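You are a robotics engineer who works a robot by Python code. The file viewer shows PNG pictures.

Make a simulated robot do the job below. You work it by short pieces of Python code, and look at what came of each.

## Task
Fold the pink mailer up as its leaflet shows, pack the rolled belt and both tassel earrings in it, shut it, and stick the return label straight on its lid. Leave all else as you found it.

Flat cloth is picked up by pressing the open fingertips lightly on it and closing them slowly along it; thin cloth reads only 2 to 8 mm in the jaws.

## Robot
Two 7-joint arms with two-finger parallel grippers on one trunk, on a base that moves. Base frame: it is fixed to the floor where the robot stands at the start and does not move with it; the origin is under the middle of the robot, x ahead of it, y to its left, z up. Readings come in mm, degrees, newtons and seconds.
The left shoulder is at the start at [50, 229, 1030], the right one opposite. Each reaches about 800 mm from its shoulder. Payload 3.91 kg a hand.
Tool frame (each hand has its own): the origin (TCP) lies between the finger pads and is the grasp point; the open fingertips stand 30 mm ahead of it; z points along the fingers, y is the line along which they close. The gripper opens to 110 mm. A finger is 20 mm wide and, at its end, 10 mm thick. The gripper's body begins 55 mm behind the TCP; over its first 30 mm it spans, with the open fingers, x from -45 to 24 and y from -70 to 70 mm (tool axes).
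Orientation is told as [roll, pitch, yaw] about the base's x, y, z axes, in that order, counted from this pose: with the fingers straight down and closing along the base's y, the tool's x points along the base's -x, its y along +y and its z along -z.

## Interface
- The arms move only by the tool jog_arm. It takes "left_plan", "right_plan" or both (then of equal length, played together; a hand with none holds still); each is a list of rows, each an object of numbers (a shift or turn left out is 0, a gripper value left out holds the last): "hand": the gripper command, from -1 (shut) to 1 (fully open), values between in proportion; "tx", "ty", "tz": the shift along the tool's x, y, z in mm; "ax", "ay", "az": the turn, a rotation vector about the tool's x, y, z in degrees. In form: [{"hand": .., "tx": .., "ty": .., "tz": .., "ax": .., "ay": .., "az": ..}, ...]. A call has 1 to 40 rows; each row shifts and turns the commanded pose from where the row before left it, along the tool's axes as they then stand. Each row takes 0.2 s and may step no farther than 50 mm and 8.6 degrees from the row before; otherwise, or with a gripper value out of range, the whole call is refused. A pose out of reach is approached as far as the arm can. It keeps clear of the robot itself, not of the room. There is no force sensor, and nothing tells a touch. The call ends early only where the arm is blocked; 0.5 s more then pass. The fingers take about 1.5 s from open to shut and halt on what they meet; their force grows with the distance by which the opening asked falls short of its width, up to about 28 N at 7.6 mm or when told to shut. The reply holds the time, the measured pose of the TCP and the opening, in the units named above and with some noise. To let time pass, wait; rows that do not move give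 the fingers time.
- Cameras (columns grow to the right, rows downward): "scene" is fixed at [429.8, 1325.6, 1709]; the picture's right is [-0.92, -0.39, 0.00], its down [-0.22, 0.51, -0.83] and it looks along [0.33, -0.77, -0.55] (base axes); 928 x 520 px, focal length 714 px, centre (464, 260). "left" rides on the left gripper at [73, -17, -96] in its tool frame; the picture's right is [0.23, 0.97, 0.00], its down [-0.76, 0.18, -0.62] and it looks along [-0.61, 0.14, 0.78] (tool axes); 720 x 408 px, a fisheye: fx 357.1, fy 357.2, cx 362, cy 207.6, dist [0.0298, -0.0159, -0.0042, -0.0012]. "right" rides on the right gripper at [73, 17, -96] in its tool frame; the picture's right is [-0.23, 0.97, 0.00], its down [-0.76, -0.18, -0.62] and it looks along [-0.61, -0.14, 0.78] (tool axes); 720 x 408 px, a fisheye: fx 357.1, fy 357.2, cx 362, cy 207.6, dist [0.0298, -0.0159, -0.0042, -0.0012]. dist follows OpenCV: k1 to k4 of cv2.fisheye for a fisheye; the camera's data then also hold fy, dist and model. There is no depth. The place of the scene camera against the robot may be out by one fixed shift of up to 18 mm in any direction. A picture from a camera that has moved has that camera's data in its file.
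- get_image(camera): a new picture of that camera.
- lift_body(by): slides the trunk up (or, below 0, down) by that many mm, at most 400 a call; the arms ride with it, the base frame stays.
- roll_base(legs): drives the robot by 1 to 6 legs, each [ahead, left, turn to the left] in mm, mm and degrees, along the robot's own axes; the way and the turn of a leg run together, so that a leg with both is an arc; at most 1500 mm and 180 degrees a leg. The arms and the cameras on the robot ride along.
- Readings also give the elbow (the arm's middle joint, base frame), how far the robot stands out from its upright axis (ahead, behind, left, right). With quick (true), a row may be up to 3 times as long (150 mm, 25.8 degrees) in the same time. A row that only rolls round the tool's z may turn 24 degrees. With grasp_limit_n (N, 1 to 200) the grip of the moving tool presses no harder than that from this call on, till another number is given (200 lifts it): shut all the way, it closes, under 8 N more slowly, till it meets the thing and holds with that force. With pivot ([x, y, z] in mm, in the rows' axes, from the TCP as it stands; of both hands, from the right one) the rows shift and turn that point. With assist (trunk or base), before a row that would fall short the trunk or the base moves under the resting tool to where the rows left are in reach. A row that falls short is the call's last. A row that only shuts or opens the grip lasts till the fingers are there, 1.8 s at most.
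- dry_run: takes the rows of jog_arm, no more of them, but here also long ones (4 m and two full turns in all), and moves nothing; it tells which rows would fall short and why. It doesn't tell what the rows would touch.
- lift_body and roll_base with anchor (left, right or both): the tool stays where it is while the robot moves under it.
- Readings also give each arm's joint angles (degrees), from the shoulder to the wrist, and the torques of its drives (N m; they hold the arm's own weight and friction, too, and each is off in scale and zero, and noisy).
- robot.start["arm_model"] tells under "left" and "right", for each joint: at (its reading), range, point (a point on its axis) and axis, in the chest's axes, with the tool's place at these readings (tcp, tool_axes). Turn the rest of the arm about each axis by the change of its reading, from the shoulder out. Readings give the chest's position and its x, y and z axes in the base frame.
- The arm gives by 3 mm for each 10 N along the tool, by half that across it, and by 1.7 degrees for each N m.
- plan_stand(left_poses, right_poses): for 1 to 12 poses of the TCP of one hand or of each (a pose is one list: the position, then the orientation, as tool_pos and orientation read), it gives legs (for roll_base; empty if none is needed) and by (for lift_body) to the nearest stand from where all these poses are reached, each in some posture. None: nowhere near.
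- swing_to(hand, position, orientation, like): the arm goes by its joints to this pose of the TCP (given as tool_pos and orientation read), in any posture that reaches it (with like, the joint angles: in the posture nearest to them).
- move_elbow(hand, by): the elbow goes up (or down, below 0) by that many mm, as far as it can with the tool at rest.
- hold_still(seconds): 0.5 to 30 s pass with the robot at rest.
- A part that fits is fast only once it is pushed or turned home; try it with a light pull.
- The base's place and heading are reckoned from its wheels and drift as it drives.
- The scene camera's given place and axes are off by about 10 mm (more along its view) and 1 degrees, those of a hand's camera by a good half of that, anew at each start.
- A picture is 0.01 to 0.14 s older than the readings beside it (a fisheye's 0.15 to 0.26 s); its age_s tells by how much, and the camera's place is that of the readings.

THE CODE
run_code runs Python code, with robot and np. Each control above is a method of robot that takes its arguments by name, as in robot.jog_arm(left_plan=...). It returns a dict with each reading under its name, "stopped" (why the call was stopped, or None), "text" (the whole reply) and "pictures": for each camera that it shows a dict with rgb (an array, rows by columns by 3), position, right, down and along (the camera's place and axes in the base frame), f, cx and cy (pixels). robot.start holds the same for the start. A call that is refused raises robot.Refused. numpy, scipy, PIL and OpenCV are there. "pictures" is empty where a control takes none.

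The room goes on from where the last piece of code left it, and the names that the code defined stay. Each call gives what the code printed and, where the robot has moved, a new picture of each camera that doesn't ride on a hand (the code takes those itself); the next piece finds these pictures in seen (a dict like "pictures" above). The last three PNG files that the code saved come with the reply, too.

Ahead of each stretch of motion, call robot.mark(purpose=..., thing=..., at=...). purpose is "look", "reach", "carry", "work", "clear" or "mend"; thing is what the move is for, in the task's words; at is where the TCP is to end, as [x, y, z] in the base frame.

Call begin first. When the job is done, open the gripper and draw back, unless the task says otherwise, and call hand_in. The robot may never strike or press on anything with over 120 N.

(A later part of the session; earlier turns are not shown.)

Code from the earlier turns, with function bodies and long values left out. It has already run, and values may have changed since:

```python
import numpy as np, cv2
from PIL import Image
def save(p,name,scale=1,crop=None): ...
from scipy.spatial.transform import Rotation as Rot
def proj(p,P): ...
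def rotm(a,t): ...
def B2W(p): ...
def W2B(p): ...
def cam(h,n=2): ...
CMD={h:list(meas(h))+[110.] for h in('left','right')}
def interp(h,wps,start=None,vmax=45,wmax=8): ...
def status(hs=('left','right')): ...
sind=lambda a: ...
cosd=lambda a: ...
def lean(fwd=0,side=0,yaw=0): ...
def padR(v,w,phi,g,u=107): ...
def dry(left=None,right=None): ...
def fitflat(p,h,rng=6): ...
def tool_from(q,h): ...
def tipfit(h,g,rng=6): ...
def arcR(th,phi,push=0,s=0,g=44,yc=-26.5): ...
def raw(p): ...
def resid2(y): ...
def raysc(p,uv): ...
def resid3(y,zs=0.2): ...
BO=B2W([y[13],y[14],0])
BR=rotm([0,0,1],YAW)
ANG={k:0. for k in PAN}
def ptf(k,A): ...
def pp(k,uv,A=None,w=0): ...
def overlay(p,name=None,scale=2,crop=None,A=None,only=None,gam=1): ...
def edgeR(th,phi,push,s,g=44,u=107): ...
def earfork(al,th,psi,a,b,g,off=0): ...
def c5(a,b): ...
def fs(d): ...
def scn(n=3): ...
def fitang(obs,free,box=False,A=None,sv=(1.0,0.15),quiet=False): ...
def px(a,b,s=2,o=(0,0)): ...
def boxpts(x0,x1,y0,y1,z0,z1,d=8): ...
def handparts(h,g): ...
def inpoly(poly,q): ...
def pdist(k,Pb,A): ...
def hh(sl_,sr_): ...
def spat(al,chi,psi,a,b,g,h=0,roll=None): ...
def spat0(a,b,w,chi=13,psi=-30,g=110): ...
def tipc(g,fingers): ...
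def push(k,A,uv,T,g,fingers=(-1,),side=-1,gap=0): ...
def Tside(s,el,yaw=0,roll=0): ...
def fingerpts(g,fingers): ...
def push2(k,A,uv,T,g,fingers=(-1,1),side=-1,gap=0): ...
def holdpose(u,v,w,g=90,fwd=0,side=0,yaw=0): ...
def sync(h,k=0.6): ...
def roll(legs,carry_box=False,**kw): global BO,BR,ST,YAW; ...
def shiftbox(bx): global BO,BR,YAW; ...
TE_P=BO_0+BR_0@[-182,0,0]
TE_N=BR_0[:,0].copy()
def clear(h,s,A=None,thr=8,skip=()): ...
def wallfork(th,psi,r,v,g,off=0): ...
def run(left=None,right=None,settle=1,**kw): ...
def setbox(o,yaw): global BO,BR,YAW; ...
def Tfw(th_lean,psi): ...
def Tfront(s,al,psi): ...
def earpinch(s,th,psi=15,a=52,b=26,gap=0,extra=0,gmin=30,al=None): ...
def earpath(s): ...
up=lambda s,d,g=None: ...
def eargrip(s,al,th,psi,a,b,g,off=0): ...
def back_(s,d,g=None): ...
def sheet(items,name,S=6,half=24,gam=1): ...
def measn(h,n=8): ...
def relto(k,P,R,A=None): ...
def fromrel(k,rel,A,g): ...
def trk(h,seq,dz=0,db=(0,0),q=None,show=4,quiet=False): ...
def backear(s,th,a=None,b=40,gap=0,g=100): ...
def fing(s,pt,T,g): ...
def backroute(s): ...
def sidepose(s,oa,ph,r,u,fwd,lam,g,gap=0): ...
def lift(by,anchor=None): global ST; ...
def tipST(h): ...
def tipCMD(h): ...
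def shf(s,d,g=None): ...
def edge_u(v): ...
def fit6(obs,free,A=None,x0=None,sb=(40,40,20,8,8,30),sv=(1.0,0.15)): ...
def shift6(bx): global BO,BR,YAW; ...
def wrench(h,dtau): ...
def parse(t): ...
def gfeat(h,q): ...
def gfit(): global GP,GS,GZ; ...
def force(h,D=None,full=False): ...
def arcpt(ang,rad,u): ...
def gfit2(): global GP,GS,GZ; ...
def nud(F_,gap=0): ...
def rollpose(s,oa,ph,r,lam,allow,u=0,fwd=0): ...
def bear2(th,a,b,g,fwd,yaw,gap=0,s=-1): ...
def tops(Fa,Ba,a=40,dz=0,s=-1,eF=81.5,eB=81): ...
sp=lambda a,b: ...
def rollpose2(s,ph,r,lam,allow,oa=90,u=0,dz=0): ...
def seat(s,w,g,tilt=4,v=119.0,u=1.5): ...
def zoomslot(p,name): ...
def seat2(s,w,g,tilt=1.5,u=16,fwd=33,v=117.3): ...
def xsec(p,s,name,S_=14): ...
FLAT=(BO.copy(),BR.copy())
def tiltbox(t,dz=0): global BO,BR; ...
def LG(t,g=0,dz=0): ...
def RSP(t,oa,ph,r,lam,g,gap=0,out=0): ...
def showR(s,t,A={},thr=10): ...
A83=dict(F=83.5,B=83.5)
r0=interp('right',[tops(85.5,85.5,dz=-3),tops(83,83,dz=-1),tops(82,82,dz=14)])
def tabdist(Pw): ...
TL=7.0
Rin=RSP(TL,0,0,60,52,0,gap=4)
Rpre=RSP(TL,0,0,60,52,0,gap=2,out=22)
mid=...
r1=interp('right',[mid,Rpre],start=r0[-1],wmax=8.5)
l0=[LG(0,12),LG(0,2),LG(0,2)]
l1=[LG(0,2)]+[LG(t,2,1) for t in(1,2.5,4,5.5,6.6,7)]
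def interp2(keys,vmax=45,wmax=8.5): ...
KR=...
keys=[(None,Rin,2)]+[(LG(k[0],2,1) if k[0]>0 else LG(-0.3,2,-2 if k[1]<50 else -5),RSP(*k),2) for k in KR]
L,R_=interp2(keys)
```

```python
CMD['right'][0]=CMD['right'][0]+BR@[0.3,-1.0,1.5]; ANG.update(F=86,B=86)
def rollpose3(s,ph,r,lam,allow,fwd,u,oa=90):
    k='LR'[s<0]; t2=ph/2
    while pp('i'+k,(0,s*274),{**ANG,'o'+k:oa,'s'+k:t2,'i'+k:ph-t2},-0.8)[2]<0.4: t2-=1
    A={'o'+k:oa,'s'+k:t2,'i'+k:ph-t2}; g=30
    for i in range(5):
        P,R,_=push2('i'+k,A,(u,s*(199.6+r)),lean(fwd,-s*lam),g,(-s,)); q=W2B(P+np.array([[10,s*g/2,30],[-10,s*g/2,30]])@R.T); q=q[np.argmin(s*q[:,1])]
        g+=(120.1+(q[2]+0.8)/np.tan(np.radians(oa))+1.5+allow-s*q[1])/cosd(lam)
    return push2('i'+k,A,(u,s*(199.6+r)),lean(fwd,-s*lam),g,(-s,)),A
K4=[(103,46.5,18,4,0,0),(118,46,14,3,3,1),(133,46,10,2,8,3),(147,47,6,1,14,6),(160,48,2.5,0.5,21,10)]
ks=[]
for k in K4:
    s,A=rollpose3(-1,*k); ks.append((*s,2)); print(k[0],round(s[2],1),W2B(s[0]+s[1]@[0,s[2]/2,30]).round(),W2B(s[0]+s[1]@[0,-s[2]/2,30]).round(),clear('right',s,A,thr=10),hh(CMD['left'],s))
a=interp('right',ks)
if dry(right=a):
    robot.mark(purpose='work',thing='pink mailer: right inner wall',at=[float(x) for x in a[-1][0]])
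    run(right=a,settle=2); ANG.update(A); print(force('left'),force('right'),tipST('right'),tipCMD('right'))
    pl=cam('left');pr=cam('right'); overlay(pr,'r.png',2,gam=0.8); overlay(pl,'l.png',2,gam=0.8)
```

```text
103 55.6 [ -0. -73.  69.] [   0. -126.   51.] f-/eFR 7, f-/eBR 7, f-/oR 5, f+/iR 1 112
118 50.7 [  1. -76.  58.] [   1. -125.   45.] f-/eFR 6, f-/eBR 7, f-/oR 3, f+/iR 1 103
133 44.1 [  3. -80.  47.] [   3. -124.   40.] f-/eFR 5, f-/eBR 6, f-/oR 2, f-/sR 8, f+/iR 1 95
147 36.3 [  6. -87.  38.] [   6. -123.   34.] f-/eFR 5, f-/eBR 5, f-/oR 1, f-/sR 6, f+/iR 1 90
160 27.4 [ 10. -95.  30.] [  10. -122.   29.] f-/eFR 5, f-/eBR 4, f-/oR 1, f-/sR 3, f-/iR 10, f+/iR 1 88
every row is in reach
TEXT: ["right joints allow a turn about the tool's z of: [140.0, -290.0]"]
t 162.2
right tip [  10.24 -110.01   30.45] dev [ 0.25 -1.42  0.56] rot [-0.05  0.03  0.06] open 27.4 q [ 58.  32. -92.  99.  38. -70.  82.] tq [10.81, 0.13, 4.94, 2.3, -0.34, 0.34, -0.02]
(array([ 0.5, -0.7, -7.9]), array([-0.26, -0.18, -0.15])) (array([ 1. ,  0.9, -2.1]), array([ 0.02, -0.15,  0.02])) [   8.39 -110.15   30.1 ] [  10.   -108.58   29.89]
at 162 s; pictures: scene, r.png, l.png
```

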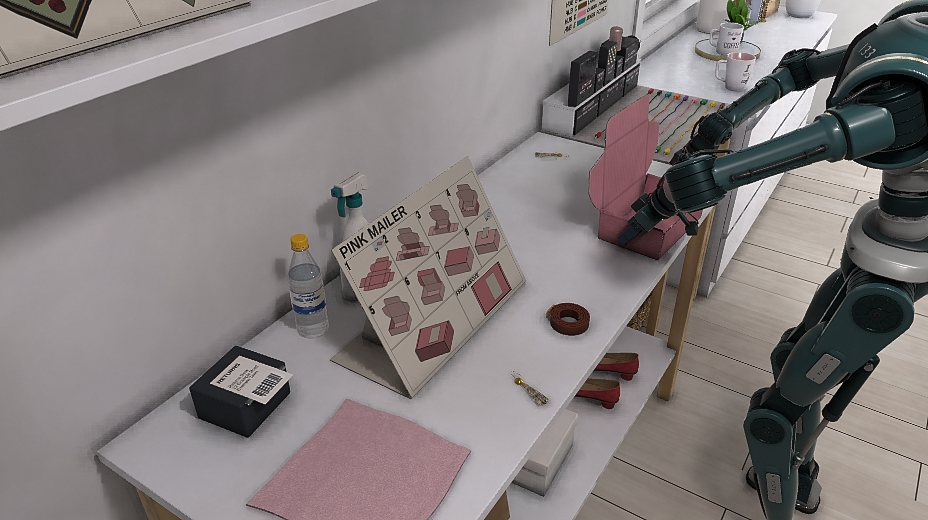

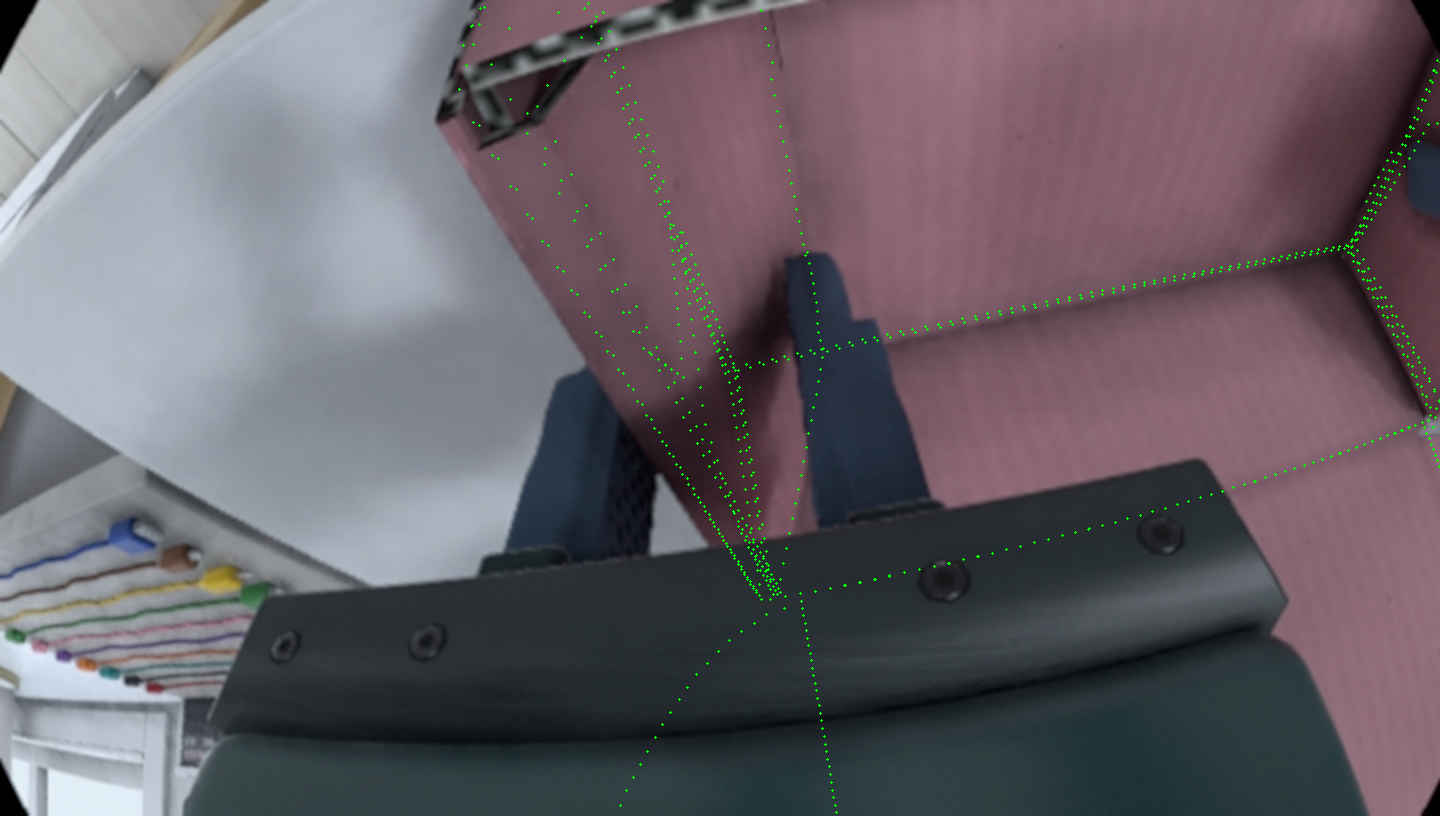

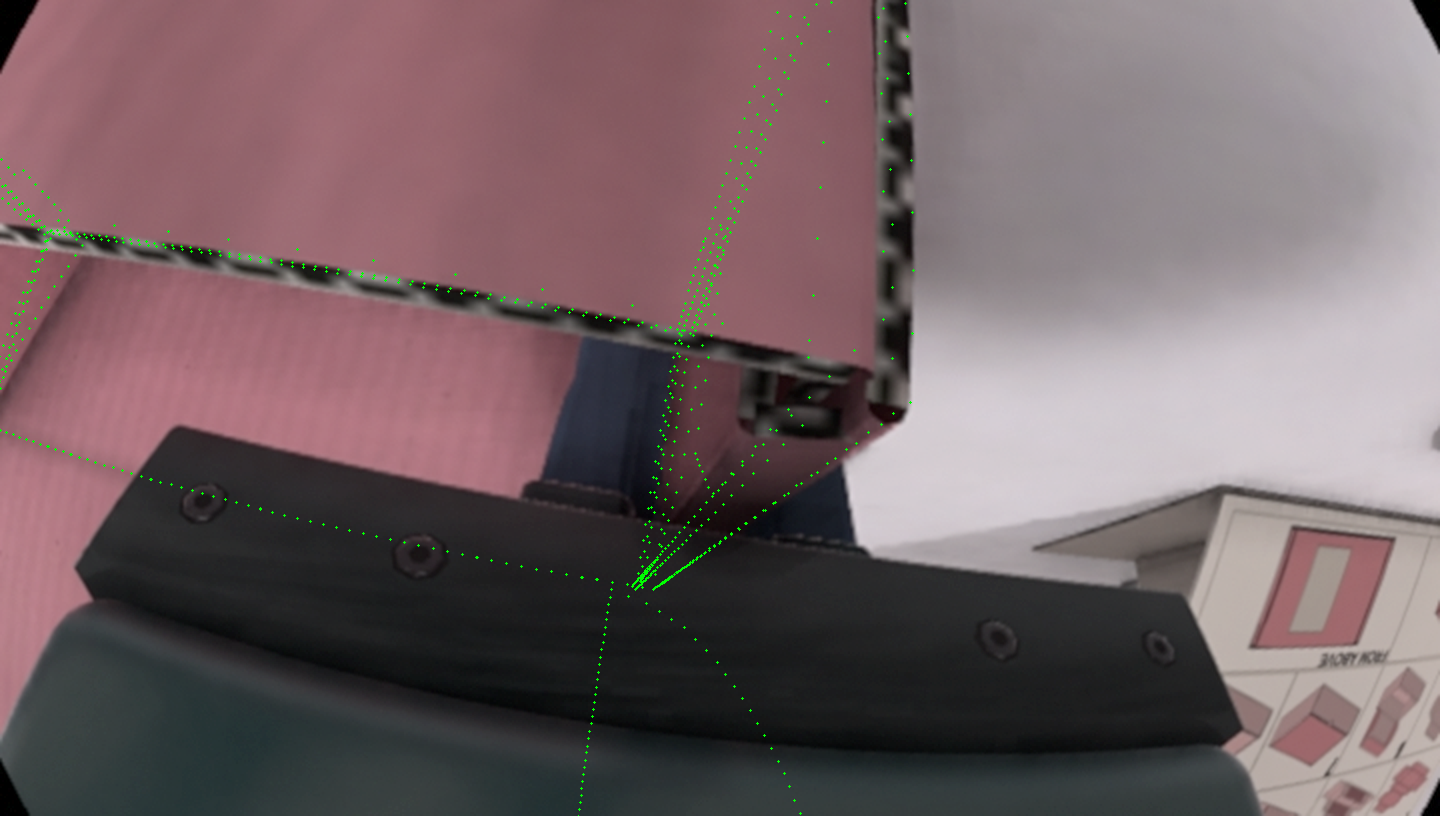

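```python
CMD['right'][0]=CMD['right'][0]+BR@[-0.4,-1.1,0.3]
ks=[rollpose3(-1,*k)[0] for k in[(167,48,1.2,0.2,26,12),(173,48,0.3,0,30,14),(178,49,-0.7,0,33,16)]]
a=interp('right',ks)+[seat2(-1,23,5,1.8,v=117.7),seat2(-1,15,5,2.2,v=118.2),seat2(-1,8,5,2.6,v=118.6),seat2(-1,2,5,2.8,v=118.8),seat2(-1,-3,5,2.8,v=118.8)]
print([round(s[2],1) for s in a],clear('right',seat2(-1,16,9),thr=10,skip=('oR','iR','sR','eFR','eBR')))
robot.mark(purpose='work',thing='pink mailer: right inner wall',at=[float(x) for x in seat2(-1,15,5)[0]])
run(right=a,settle=2); ANG.update(oR=90,sR=85,iR=95); print(force('left'),force('right'),tipST('right'),tipCMD('right'))
def xsec(p,s,name):
    vs=(np.arange(128,104,-1/40) if s>0 else -np.arange(104,128,1/40)); ws=np.arange(84,60,-1/40); V,W=np.meshgrid(vs,ws); uv=proj(p,B2W(np.stack([np.full_like(V,-73),V,W],-1))).astype(np.float32)
    Image.fromarray((255*(cv2.remap(p['rgb'],uv[...,0],uv[...,1],cv2.INTER_CUBIC)/255.)**0.6).astype(np.uint8)).save(name)
pr=cam('right',8); xsec(pr,-1,'x.png'); save(pr,'r.png',2)
```

```text
[np.float64(21.6), np.float64(16.0), np.float64(11.4), 5, 5, 5, 5, 5] 
TEXT: ["right joints allow a turn about the tool's z of: [140.0, -300.0]"]
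t 164.3
right tip [  16.16 -111.45   17.54] dev [-0.32  6.25 20.25] rot [ 2.16 -1.1   0.55] open 20.4 q [ 54.  31. -97. 100.  18. -71.  92.] tq [-3.11, 2.34, -5.43, -5.01, 2.48, 0.55, -0.37]
(array([-4. , -0.9, -4.7]), array([-0.1 , -0.14, -0.22])) (array([  9.8,   3.8, -43.2]), array([-0.54, -0.39,  0.07])) [  16.   -112.5    18.19] [  16.  -118.8   -3. ]
at 164 s; pictures: scene, x.png, r.png
```

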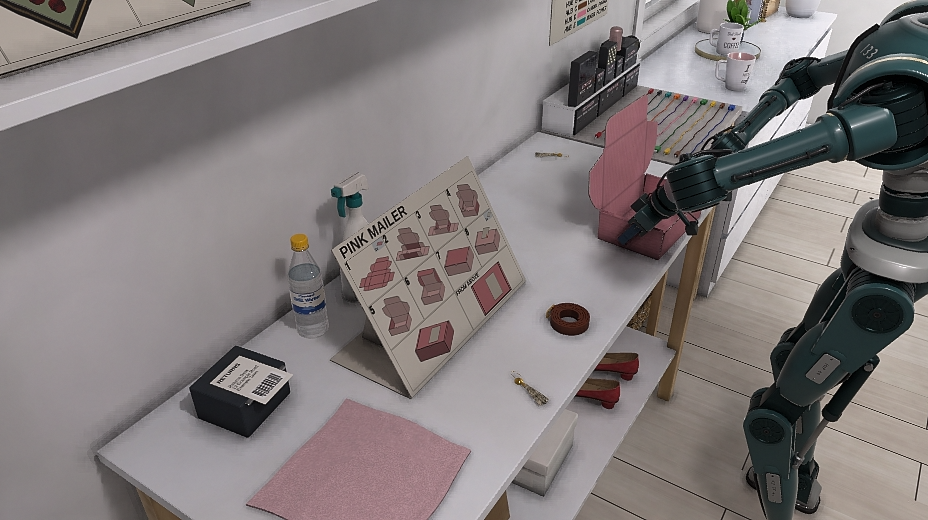

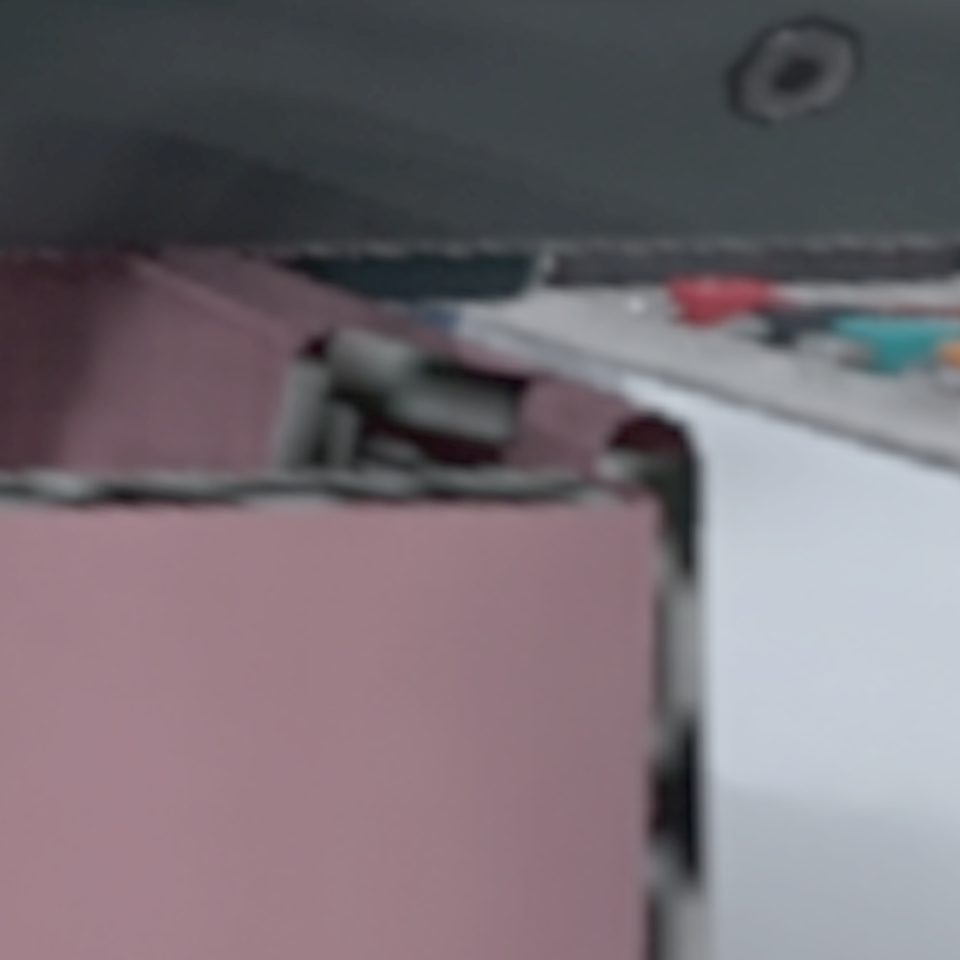

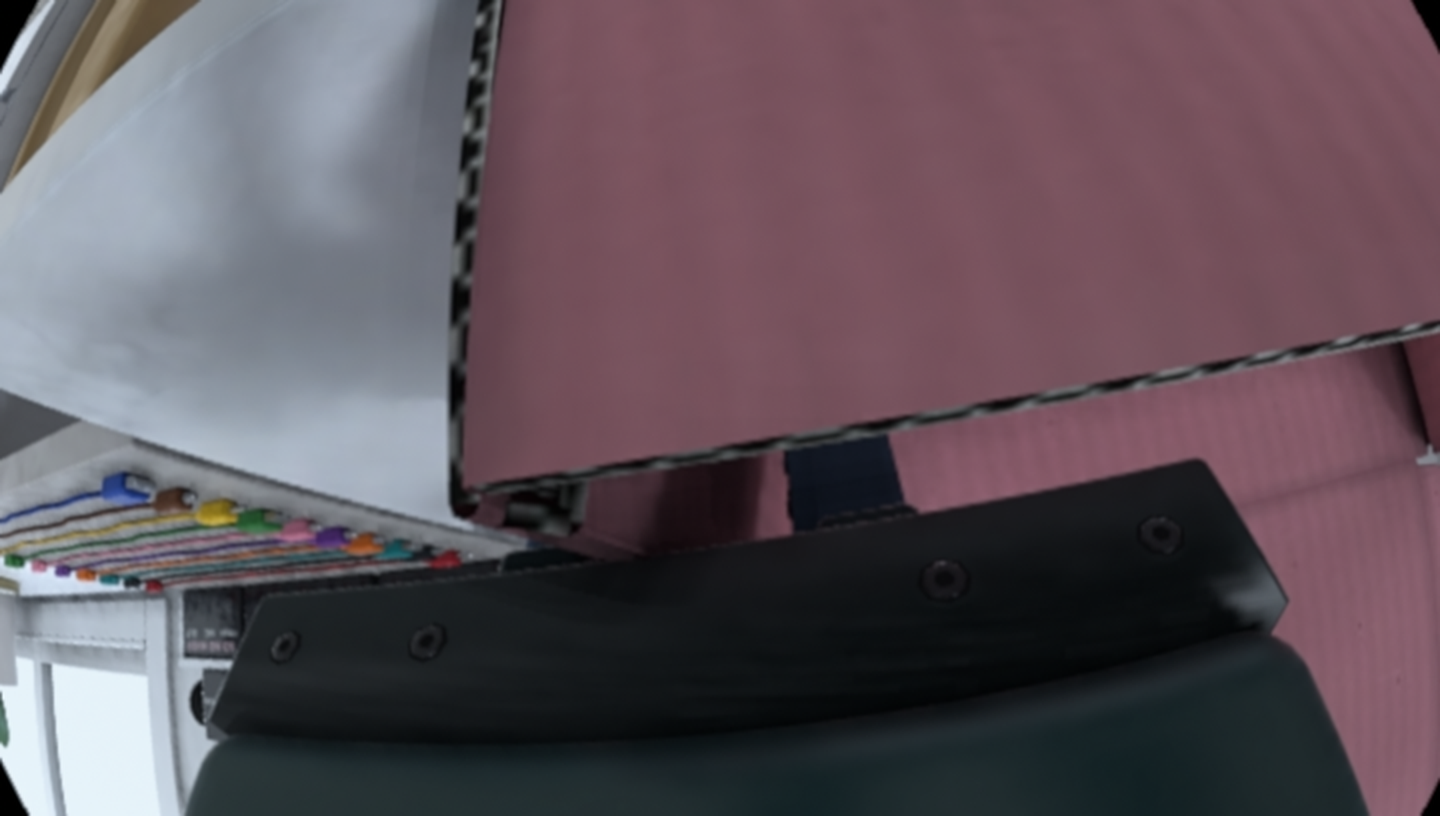

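```python
a=[seat2(-1,w,5,1.5,v=118.2) for w in(7,16,21,22,22)]
robot.mark(purpose='mend',thing='pink mailer: right inner wall',at=[float(x) for x in a[-1][0]])
run(right=a,settle=2); status(['left']); print(force('left'),force('right'),tipST('right'),tipCMD('right'))
pr=cam('right',8); xsec(pr,-1,'x.png'); save(pr,'r.png',2)
```

```text
TEXT: ["right joints allow a turn about the tool's z of: [140.0, -300.0]"]
t 165.8
right tip [  17.02 -117.43   19.74] dev [ 1.12  0.46 -2.19] rot [0.37 0.24 0.51] open 9.2 q [ 56.  32. -97. 101.  20. -72.  91.] tq [11.88, -1.6, 5.81, 3.01, -0.93, 0.29, -0.1]
left tip [ 17.98 116.83  16.78] dev [ 1.78 -0.08  4.68] rot [-0.12 -0.44  0.22] open 9.1 q [  65.   33. -107.   99.   24.  -59.   90.] tq [6.36, -0.81, 3.66, 2.64, 0.24, 0.66, -0.16]
(array([ 1.9, -3.6, -9.4]), array([ 0.16, -0.14, -0.11])) (array([2. , 3.9, 0.7]), array([-0.44, -0.12, -0.18])) [  15.42 -117.77   21.02] [  16.  -118.2   22. ]
at 166 s; pictures: scene, x.png, r.png
```

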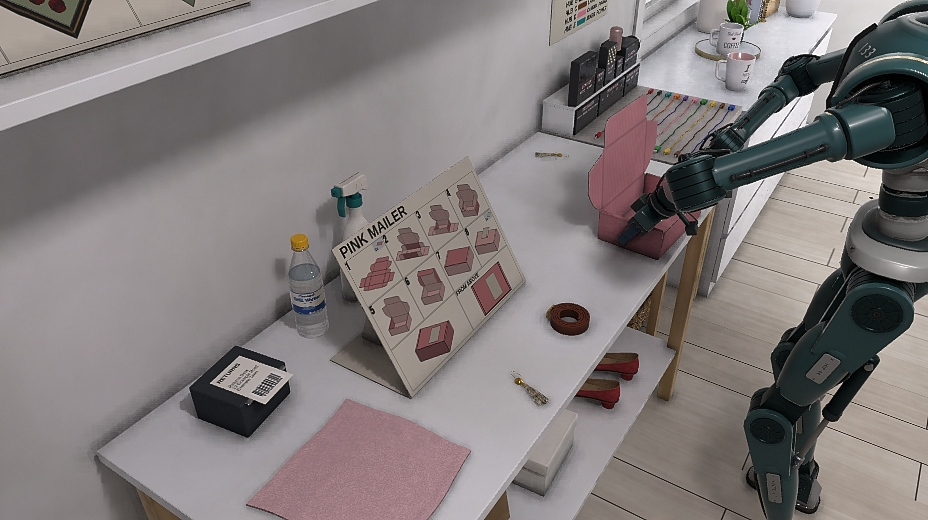

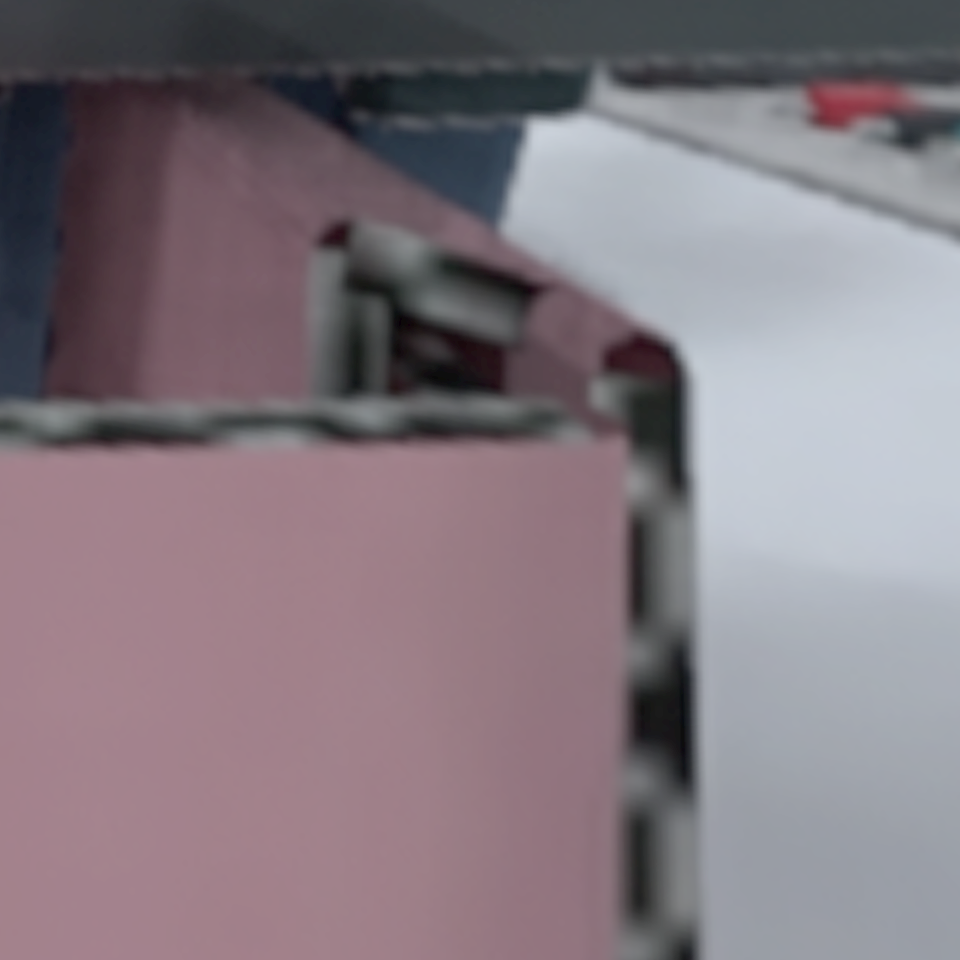

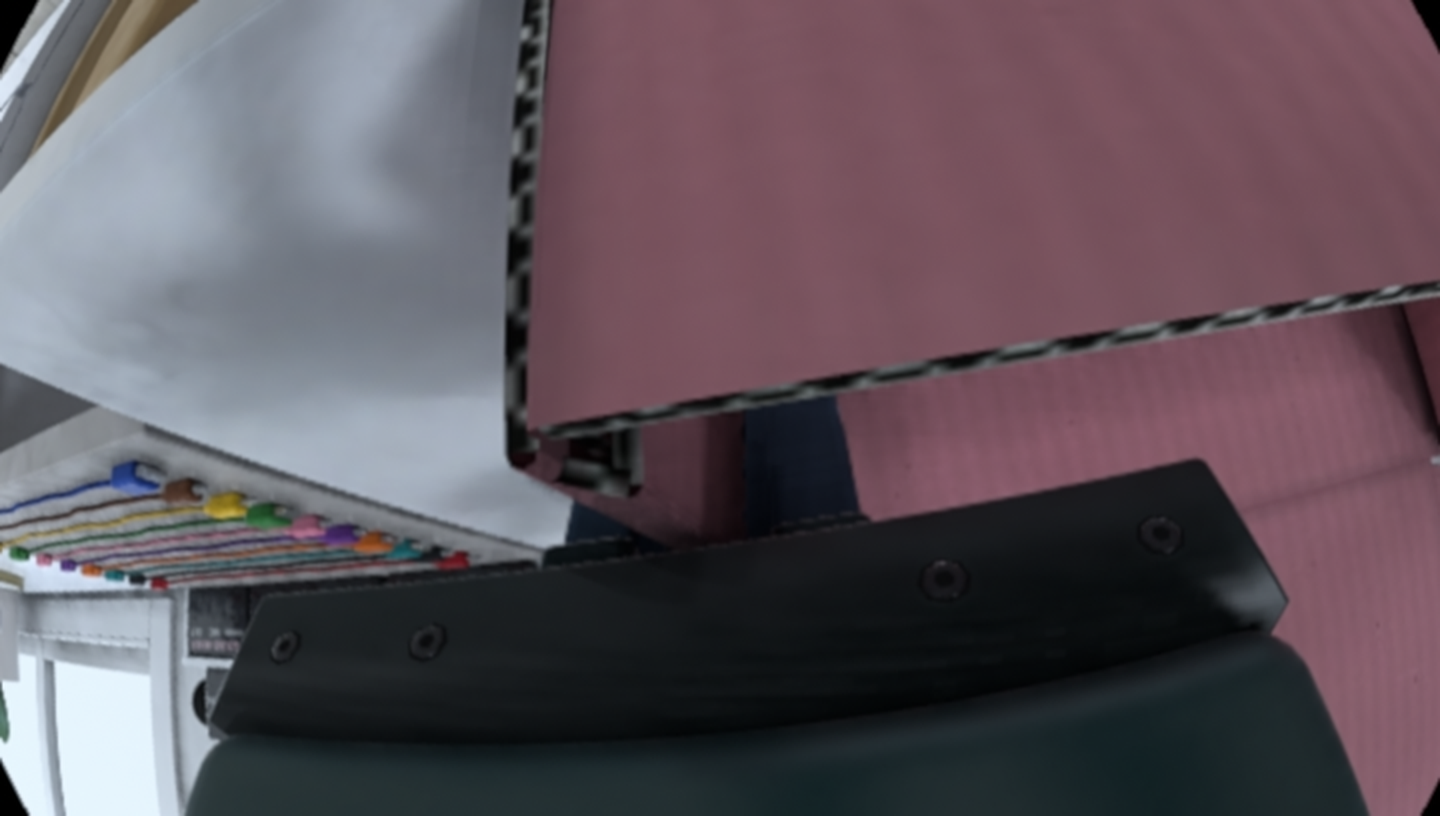

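```python
a=[seat2(-1,15,5,2.4,v=119.4),seat2(-1,8,5,2.8,v=120),seat2(-1,2,5,3,v=120.2),seat2(-1,-3,5,3,v=120.2)]
robot.mark(purpose='work',thing='pink mailer: right inner wall',at=[float(x) for x in seat2(-1,15,5)[0]])
run(right=a,settle=2); print(force('left'),force('right'),tipST('right'),tipCMD('right'))
pr=cam('right',8); xsec(pr,-1,'x.png')
```

```text
TEXT: ["right joints allow a turn about the tool's z of: [140.0, -300.0]"]
t 167.1
right tip [  16.94 -117.08   15.39] dev [ 0.9   2.16 18.4 ] rot [ 1.69 -0.06  0.77] open 9.6 q [ 55.  31. -97. 100.  20. -71.  91.] tq [-2.35, -1.39, -4.36, -1.93, 2.1, 1.53, -0.17]
(array([-4.7, -1. , -3.9]), array([-0.21, -0.17, -0.22])) (array([  5.9,   8.6, -38.9]), array([-0.53, -0.82, -0.12])) [  16.51 -119.36   14.71] [  16.  -120.2   -3. ]
at 167 s; pictures: scene, x.png
```

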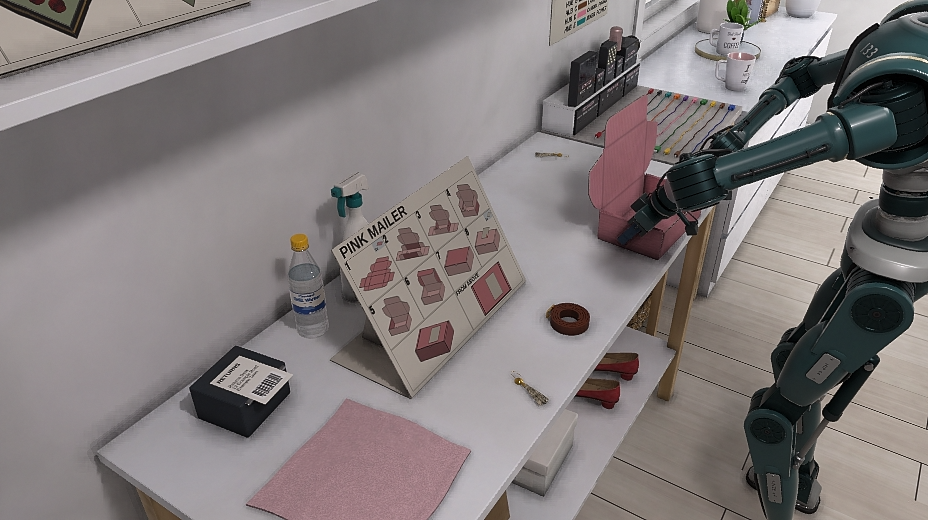

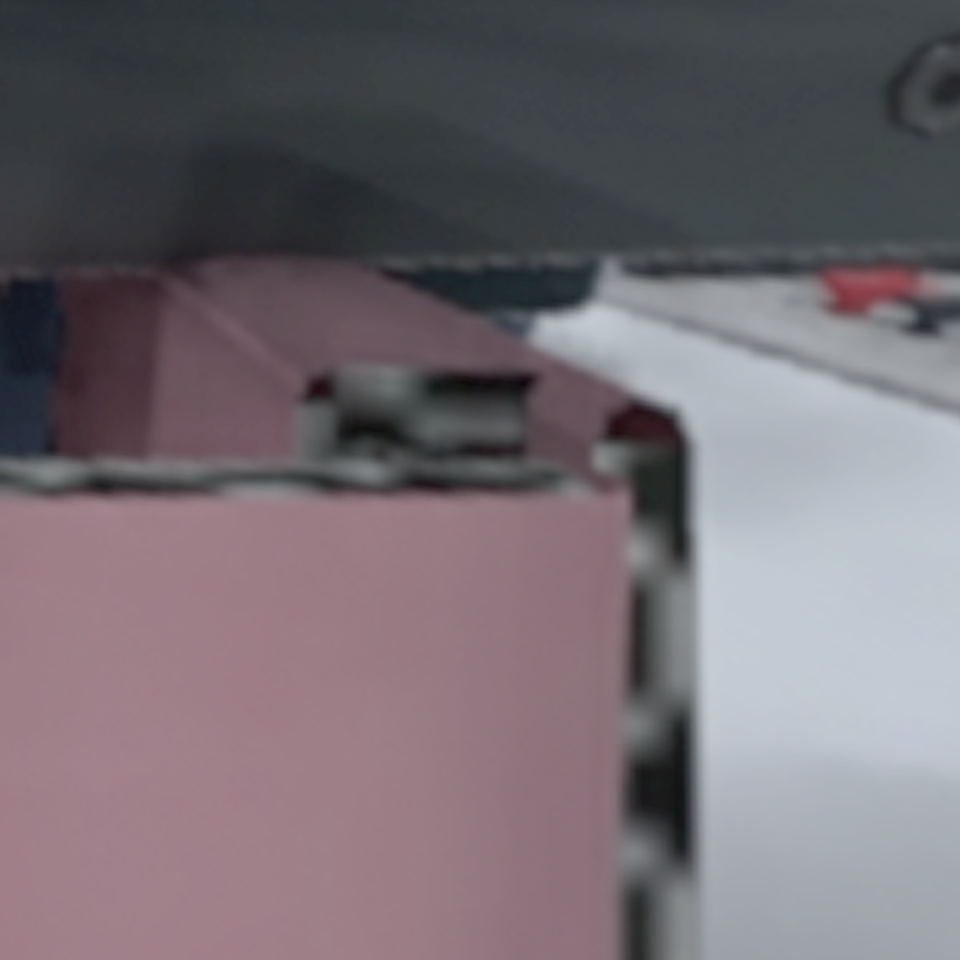

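```python
a=[seat2(-1,6,5,2.4,v=119.3),seat2(-1,15,12,1.2,v=118.2),seat2(-1,24,24,0,v=117.3)]
l=[LG(0,2,-3),LG(0,12,0),LG(0,24,7)]
robot.mark(purpose='clear',thing='pink mailer: side walls',at=[float(x) for x in a[-1][0]])
run(left=l,right=a,settle=2); print(force('left'),force('right'),tipST('right'),tipST('left'))
pr=cam('right',8); pl=cam('left',8); xsec(pr,-1,'x.png'); xsec(pl,1,'x2.png')
Image.fromarray(np.hstack([np.array(Image.open(n).resize((600,600))) for n in('x2.png','x.png')])).save('x3.png'); overlay(pl,'l.png',2,gam=0.8); overlay(pr,'r.png',2,gam=0.8)
```

```text
TEXT: ["left joints allow a turn about the tool's z of: [290.0, -150.0]", "right joints allow a turn about the tool's z of: [140.0, -300.0]"]
t 168.4
left tip [ 16.93 116.22  25.9 ] dev [ 0.78 -0.96  1.8 ] rot [ 0.27 -0.35  0.25] open 24.0 q [  65.   33. -107.  100.   25.  -60.   90.] tq [9.67, 0.74, 5.95, 2.29, -0.34, -0.03, 0.06]
right tip [  16.39 -115.47   22.54] dev [ 0.39  1.89 -1.46] rot [-0.31 -0.01  0.27] open 23.9 q [ 56.  32. -97. 102.  20. -71.  92.] tq [10.58, 0.66, 4.68, 2.84, -0.57, -0.1, 0.04]
(array([ 1.8, -0.5, -0.7]), array([0.05, 0.06, 0.08])) (array([-1. , -0.8,  0.4]), array([ 0.09, -0.35,  0.01])) [  16.51 -116.91   22.37] [ 15.68 116.71  25.63]
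at 168 s; pictures: scene, x3.png, l.png, r.png
```

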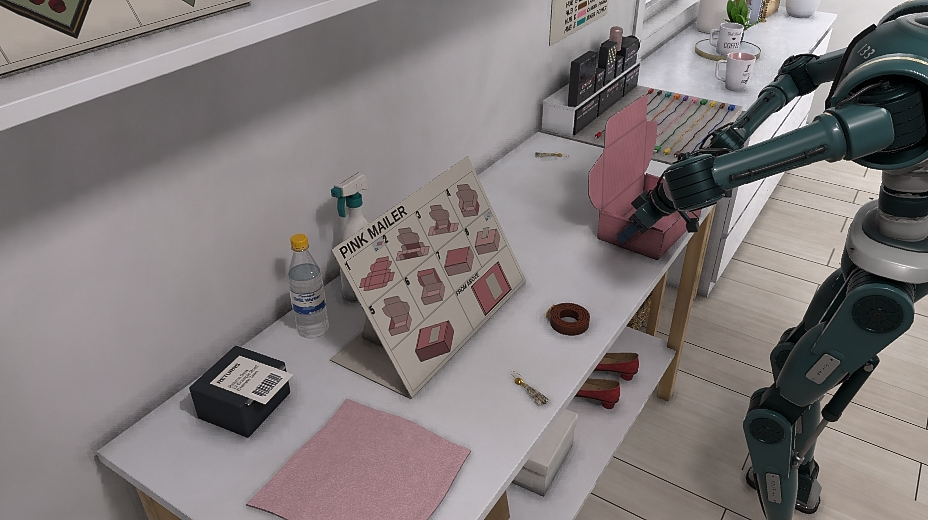

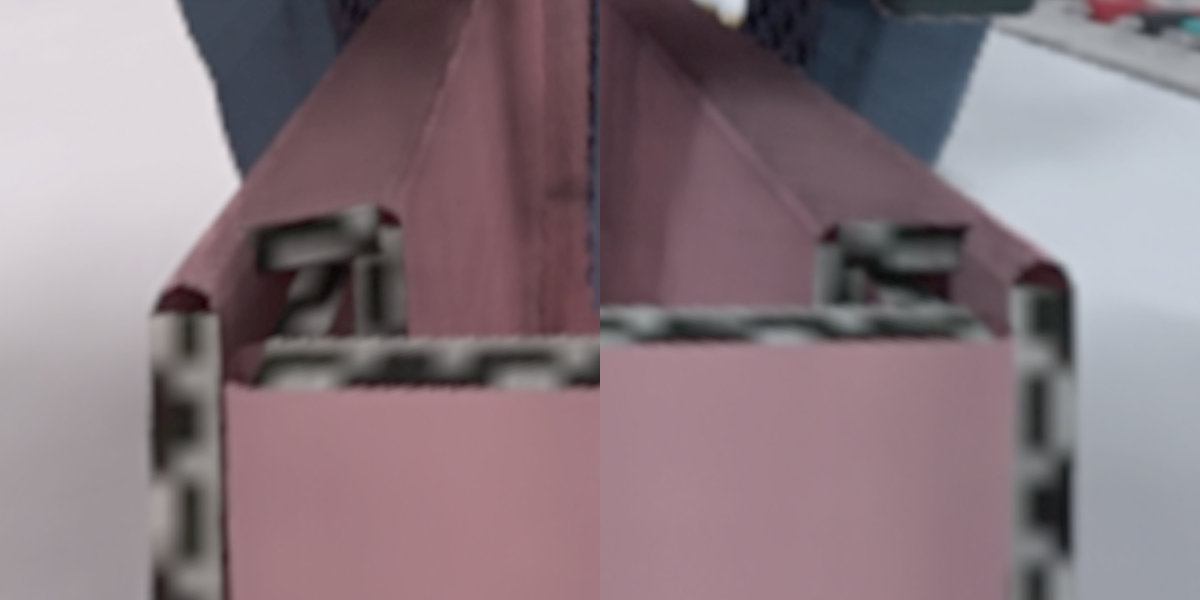

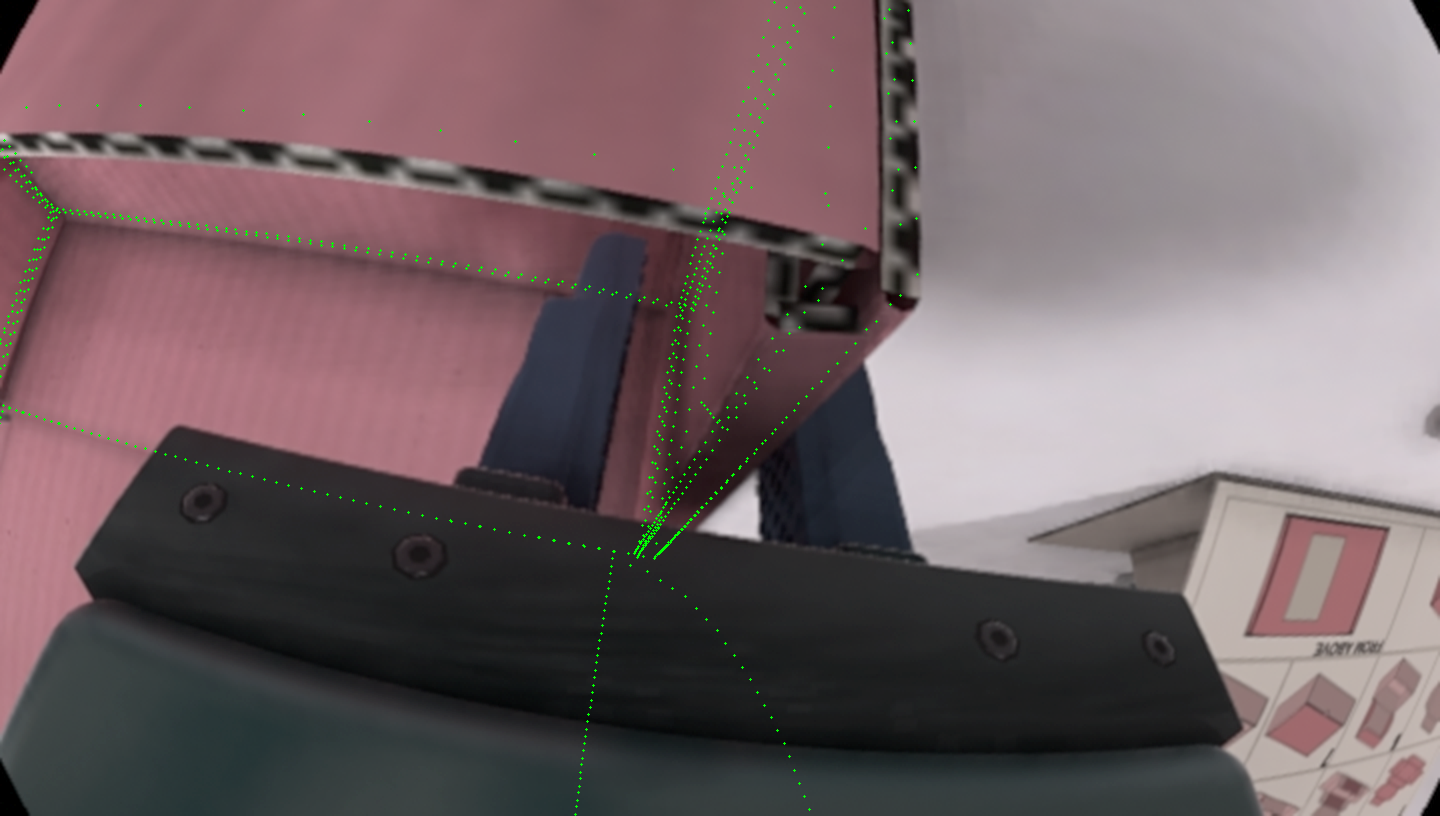

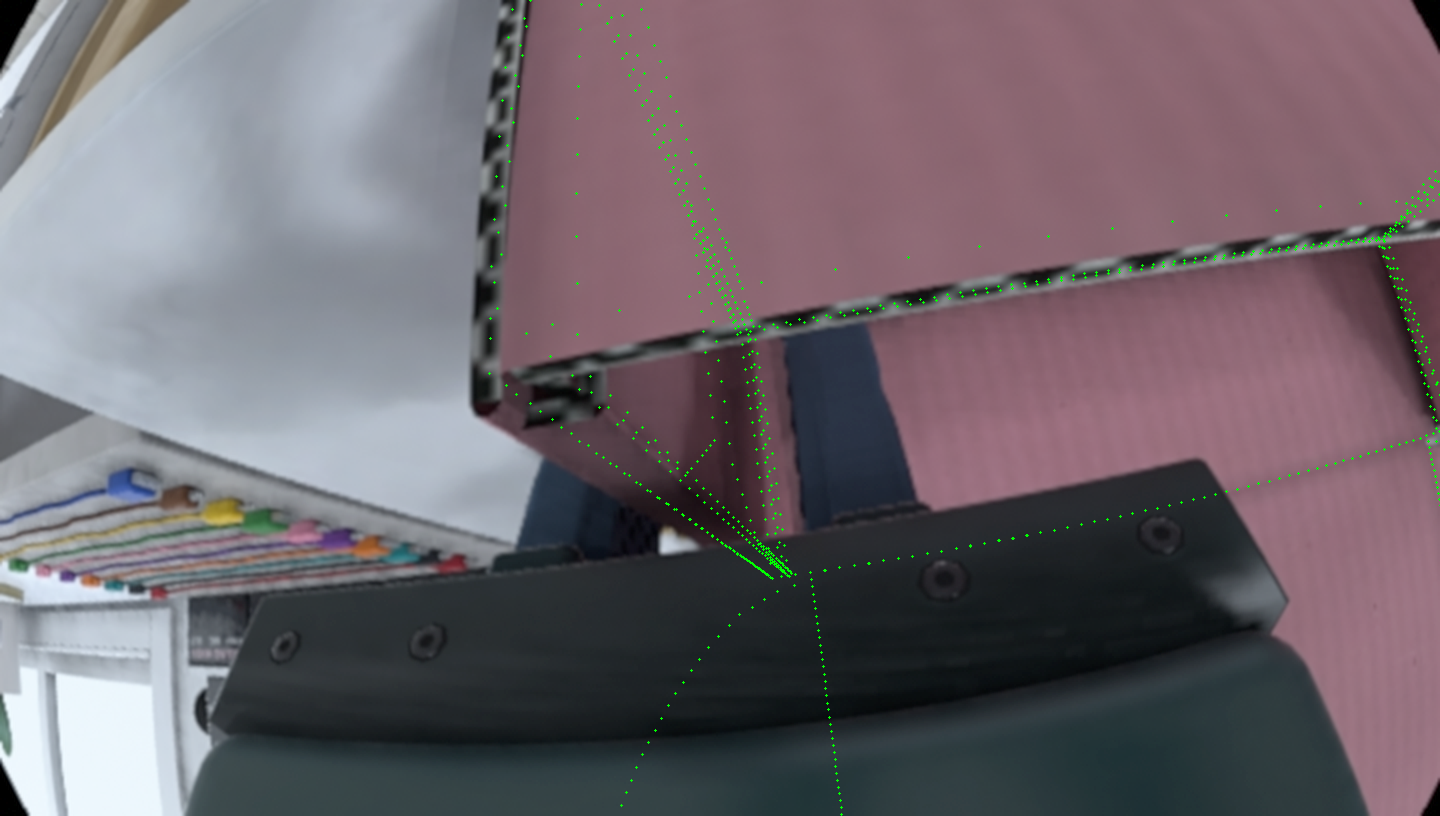

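```python
p=robot.get_image(camera='scene')['pictures']['scene']
from PIL import Image
Image.fromarray(p['rgb']).resize((1856,1040),Image.LANCZOS).save('/tmp/s.png')
for h in ('left','right'):
    q=robot.get_image(camera=h)['pictures'][h]
    Image.fromarray(q['rgb']).resize((1440,816),Image.LANCZOS).save(f'/tmp/{h}.png')
```

```text
at 168 s; pictures: s.png, left.png, right.png
```

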